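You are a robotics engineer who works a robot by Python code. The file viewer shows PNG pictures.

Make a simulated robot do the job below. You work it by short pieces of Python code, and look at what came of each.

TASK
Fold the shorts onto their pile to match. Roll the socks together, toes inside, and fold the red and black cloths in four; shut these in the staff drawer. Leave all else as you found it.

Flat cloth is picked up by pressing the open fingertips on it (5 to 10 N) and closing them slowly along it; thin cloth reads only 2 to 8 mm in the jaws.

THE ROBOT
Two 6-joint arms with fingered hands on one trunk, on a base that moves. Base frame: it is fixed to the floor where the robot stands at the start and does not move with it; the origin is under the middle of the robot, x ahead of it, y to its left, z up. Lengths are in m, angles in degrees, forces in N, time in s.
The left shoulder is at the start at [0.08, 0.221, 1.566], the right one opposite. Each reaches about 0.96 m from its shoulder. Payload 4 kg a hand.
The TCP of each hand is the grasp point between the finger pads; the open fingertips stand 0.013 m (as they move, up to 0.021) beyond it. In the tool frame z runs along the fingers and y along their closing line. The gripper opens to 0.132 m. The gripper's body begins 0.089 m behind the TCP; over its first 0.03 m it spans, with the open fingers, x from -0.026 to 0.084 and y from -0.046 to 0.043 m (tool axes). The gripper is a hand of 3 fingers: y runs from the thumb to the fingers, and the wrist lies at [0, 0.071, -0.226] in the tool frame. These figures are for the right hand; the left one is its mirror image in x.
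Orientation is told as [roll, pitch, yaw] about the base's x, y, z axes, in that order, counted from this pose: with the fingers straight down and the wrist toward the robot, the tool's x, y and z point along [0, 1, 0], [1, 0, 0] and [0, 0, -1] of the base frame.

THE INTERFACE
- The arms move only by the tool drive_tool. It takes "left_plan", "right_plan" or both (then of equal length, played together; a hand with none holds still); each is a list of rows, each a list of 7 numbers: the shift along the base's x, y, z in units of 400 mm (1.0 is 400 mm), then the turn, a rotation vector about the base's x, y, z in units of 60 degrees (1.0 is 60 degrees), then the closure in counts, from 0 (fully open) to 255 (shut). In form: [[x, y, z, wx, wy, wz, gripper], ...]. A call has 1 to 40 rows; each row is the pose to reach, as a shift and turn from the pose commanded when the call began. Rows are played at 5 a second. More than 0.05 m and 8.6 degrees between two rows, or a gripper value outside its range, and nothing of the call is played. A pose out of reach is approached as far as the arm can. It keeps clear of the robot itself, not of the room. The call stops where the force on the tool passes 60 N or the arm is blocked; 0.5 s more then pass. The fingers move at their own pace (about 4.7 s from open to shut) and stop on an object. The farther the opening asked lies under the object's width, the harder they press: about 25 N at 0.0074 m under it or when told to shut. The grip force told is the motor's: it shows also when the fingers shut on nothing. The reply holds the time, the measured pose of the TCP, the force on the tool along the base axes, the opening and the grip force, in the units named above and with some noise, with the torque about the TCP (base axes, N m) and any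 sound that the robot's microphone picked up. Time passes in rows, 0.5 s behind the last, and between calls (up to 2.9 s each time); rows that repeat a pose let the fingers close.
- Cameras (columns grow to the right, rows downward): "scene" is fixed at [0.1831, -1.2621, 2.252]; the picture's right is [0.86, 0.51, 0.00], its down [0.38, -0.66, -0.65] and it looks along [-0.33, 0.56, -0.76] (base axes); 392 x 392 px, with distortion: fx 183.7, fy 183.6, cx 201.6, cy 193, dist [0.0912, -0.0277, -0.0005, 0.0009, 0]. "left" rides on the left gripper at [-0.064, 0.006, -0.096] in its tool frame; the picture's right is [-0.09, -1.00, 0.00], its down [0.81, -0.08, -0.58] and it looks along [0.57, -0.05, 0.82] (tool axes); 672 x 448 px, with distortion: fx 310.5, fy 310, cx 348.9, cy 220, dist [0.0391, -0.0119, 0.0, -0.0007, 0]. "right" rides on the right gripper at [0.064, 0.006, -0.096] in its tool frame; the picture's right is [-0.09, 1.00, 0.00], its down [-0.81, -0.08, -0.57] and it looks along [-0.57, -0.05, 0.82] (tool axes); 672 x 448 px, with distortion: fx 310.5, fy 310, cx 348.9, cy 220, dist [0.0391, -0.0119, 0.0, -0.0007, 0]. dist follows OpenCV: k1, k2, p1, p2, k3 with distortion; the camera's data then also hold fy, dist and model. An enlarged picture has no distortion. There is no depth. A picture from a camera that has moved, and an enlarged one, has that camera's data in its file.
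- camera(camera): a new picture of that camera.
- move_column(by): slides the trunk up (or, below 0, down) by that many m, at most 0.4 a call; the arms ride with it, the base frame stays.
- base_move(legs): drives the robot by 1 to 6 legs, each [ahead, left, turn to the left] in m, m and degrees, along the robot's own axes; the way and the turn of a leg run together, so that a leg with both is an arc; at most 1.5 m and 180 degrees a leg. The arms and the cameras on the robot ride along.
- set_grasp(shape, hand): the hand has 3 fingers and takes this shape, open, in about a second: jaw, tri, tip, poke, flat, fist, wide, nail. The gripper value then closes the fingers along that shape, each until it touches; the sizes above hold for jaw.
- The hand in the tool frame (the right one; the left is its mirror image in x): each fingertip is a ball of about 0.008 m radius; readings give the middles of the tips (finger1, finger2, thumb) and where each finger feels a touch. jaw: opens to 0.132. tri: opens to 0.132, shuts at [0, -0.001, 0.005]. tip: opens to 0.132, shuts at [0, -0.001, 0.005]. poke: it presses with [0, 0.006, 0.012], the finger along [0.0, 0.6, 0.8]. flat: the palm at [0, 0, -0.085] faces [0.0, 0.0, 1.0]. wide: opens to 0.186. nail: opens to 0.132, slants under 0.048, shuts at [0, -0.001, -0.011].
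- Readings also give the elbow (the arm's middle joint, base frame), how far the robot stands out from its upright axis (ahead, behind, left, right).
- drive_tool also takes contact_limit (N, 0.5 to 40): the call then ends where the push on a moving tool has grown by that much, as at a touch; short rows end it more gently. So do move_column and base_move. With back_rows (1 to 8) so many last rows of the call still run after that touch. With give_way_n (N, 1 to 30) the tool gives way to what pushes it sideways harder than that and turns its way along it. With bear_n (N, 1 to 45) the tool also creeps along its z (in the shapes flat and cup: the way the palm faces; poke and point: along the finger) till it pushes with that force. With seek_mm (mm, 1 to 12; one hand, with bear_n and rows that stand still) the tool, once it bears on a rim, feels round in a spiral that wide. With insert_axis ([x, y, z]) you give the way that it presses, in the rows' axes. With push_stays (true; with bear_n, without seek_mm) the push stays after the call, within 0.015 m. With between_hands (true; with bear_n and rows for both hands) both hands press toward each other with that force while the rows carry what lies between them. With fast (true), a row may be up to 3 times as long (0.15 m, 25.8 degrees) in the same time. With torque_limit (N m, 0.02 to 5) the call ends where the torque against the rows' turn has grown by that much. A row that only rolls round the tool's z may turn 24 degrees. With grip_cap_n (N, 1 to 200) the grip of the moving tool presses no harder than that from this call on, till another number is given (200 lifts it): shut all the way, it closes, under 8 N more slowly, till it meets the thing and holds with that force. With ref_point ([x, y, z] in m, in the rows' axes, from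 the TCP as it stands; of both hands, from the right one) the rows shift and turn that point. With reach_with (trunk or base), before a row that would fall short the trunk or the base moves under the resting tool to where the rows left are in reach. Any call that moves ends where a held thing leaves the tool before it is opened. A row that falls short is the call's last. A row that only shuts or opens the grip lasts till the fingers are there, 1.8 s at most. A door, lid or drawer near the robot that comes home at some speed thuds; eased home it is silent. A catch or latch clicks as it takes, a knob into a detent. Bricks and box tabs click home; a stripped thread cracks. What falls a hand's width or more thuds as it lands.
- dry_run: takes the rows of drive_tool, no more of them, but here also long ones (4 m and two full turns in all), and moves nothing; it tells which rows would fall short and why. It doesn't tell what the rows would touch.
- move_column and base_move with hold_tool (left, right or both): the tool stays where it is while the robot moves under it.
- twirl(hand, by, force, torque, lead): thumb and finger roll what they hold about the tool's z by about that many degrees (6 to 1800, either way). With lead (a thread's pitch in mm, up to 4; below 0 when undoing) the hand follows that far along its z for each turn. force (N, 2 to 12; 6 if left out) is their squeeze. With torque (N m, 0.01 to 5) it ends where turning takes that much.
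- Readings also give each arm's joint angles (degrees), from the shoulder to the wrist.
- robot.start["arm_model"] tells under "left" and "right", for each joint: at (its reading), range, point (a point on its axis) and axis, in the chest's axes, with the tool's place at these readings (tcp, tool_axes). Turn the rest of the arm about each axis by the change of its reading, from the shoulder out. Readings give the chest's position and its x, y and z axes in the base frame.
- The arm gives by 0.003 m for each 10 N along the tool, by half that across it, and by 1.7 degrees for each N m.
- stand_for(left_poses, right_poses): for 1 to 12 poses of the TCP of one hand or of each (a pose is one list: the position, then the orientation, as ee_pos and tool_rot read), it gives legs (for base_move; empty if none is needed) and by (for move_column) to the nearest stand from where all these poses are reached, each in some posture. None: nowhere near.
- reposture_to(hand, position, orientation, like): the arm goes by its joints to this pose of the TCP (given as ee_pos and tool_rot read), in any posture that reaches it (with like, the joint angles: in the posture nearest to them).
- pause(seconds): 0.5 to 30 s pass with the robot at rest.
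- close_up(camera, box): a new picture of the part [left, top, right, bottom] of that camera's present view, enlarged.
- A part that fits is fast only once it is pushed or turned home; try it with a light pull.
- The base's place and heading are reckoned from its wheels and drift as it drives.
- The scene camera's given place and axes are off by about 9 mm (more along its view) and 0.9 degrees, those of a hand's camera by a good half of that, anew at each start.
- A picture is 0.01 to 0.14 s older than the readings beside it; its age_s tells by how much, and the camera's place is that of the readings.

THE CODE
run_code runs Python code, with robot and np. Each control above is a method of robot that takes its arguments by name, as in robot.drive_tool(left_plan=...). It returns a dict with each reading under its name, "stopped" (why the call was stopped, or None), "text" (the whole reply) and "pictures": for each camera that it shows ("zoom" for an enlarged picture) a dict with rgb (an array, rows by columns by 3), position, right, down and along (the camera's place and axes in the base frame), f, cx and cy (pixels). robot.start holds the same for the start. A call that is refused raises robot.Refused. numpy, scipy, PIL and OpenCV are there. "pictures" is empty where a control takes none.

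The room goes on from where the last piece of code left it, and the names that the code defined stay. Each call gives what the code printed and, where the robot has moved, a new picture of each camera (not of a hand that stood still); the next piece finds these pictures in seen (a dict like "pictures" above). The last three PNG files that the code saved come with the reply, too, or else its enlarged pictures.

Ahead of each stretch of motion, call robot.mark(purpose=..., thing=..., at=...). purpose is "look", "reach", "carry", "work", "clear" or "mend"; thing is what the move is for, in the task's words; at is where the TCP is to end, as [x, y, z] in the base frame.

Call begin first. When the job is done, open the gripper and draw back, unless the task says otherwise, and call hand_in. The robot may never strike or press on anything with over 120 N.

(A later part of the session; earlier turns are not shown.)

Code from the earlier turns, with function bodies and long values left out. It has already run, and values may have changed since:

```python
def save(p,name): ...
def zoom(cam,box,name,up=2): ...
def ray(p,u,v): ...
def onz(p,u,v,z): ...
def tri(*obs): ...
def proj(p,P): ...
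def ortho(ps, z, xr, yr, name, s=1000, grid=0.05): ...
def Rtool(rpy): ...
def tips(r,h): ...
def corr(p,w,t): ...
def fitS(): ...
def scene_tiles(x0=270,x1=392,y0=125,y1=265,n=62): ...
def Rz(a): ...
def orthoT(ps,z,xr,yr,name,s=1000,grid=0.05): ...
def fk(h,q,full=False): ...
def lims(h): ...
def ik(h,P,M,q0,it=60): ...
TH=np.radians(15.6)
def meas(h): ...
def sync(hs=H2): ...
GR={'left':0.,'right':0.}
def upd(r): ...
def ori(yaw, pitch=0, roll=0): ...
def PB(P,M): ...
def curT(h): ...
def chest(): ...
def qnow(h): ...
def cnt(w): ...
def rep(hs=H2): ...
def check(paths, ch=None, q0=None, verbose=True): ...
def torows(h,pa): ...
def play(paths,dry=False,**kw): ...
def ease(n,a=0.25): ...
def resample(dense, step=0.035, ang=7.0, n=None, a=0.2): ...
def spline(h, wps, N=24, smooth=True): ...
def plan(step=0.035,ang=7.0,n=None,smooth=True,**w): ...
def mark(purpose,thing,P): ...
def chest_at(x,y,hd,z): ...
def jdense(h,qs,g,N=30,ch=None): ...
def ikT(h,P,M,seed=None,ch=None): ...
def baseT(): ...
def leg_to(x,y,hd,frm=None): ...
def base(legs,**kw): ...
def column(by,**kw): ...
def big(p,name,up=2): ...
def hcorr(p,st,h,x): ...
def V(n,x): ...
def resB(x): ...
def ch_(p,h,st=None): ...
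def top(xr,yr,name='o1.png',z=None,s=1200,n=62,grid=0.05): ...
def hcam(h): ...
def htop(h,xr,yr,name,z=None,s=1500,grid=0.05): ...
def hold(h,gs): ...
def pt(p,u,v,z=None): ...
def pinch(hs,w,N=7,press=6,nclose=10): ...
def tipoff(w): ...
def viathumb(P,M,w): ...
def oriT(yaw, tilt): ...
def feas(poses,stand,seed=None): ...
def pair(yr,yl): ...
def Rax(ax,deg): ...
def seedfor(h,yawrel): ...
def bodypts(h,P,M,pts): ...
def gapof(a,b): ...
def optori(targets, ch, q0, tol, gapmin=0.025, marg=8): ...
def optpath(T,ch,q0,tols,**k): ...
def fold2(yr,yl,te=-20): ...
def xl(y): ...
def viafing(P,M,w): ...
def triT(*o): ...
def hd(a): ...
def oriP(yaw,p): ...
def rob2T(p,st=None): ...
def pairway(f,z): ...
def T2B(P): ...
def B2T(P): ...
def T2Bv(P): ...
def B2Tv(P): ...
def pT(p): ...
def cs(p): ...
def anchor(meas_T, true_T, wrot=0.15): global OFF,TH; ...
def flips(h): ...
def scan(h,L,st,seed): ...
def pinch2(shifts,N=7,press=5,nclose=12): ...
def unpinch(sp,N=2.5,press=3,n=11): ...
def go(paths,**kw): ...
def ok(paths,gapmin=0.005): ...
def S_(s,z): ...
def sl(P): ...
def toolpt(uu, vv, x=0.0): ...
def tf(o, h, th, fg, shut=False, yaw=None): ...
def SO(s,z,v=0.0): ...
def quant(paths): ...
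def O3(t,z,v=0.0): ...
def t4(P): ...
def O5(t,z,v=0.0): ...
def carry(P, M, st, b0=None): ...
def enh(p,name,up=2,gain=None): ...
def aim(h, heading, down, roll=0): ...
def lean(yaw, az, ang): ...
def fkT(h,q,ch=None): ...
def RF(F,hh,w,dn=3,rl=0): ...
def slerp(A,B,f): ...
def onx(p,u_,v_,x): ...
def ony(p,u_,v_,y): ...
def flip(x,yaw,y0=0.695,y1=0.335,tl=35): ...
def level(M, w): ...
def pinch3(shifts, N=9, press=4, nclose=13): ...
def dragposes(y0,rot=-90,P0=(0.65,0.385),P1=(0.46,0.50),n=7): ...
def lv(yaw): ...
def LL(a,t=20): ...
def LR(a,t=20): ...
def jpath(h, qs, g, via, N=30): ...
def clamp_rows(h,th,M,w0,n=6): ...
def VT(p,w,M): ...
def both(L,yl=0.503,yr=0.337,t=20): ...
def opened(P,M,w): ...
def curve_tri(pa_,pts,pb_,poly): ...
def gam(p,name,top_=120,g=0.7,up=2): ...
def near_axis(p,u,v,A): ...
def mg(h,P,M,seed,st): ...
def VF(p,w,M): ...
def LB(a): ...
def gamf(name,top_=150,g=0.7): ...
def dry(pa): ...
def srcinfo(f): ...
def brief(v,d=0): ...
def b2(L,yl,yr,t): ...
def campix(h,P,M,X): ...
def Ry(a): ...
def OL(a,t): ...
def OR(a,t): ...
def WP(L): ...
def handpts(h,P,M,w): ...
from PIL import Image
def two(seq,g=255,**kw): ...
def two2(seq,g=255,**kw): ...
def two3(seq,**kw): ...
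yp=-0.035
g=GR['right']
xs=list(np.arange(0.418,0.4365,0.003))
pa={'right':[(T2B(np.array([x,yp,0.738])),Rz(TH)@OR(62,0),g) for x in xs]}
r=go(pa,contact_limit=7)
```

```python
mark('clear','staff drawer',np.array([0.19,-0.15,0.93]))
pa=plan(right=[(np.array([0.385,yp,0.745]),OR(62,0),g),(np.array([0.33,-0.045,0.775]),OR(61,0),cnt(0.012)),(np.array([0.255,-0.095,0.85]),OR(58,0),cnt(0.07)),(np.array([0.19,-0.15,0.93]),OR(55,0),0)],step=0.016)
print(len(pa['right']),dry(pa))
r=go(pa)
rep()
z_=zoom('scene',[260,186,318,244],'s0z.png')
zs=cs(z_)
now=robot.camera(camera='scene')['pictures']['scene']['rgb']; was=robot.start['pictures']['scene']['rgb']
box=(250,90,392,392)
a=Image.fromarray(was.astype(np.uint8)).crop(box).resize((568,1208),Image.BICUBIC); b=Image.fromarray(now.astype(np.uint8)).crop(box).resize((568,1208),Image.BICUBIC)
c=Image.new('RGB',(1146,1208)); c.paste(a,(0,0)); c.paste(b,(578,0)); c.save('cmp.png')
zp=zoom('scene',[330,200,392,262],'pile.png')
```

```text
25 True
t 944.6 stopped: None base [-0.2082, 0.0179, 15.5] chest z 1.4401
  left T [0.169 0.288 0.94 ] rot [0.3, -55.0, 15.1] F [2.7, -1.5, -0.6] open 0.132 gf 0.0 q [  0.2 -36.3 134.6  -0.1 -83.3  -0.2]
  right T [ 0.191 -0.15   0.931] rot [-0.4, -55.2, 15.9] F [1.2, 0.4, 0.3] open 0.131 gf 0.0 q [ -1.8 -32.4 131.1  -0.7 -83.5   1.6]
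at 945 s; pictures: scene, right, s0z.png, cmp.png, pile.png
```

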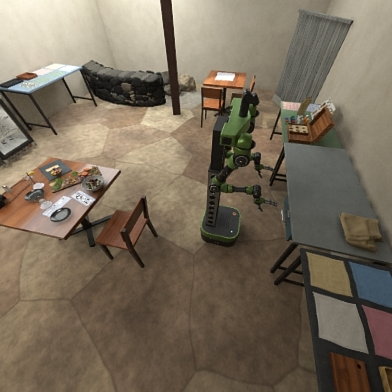

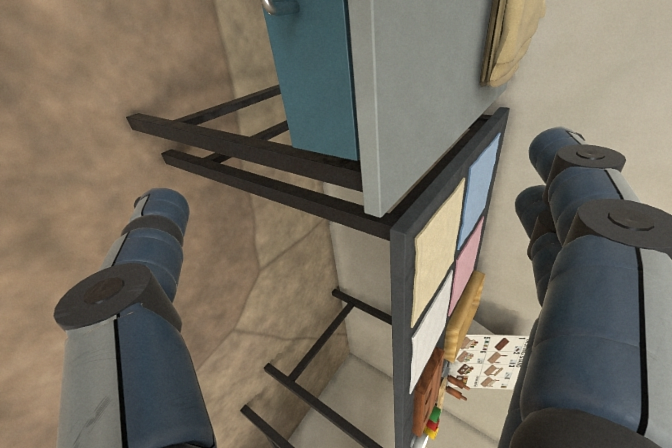

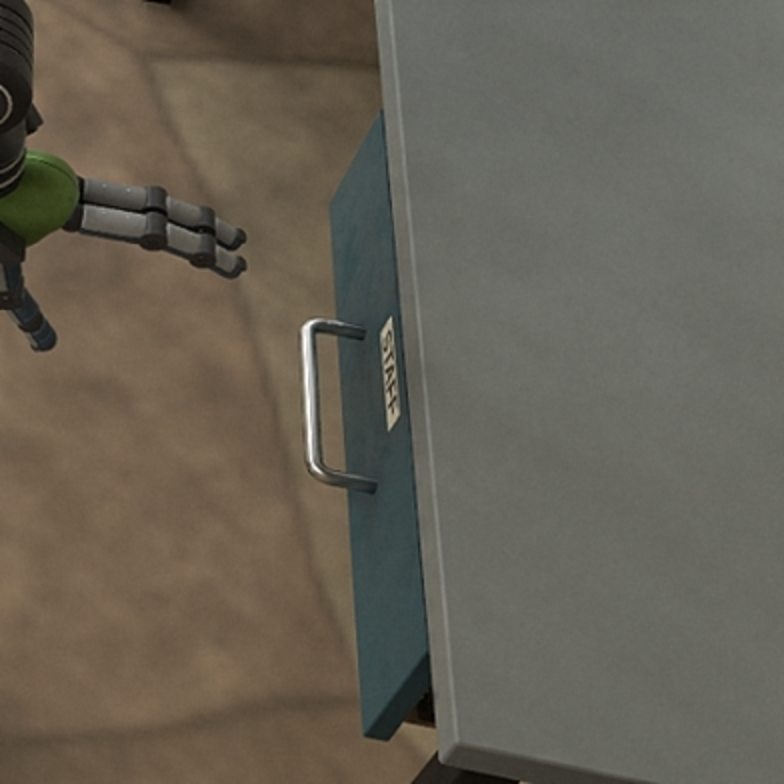

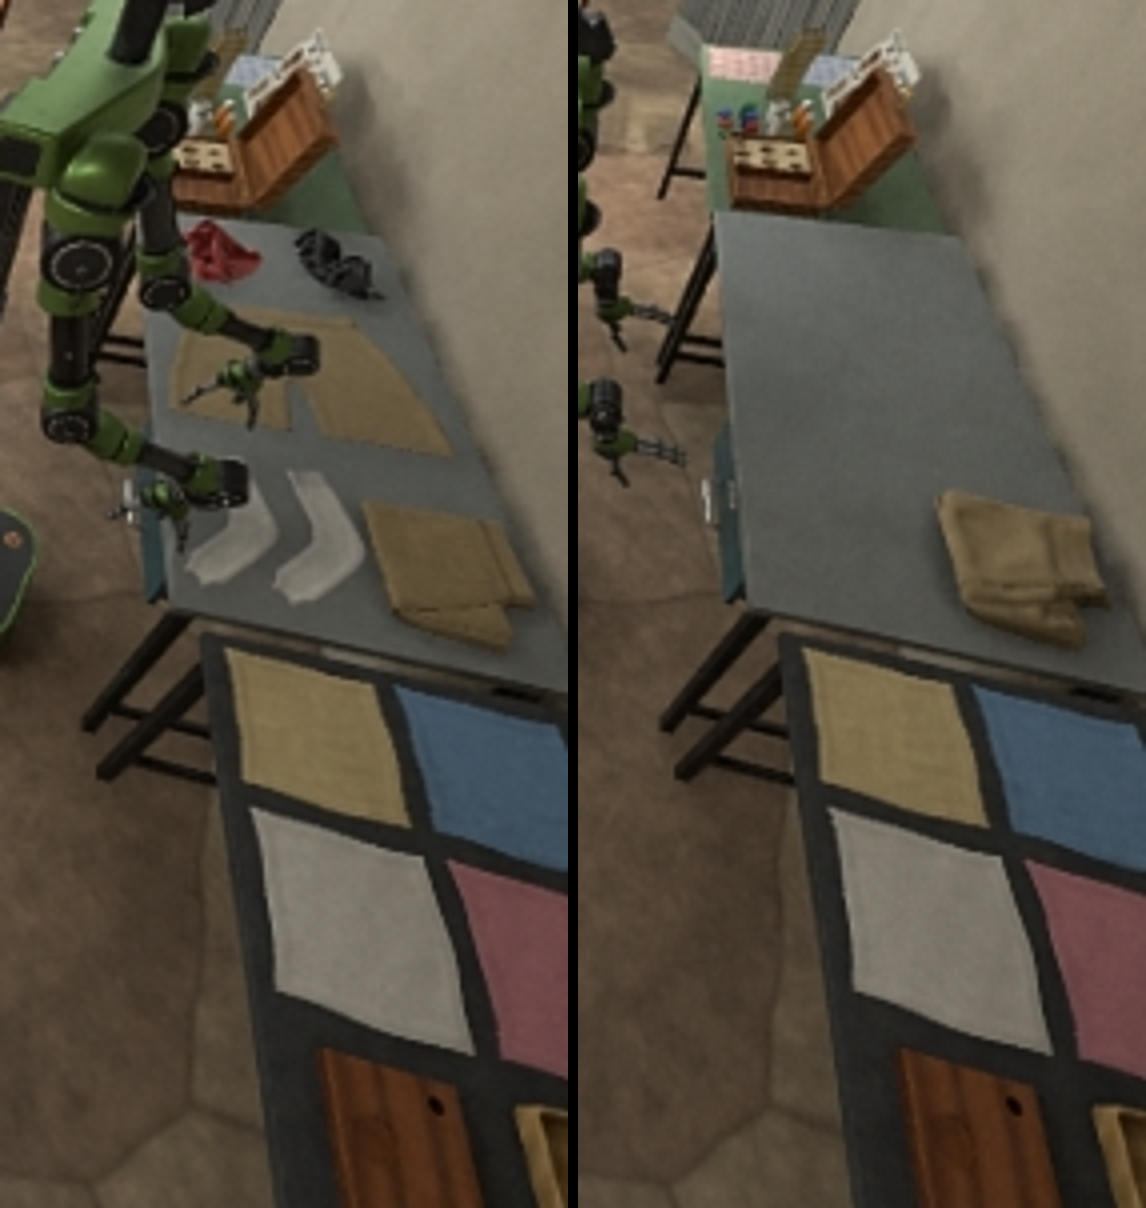

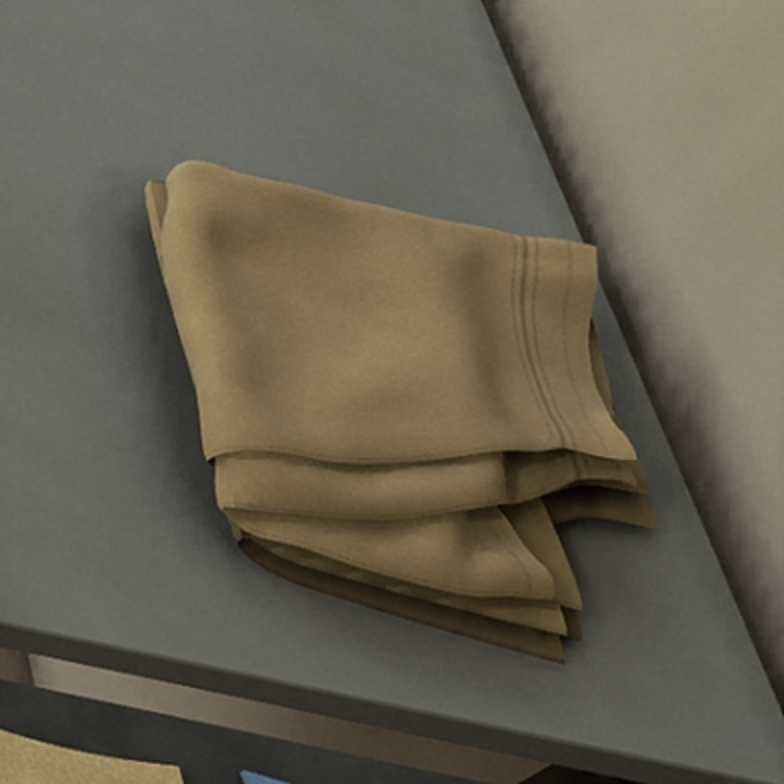

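Request:
hand_in()

```text
Handed in.
```

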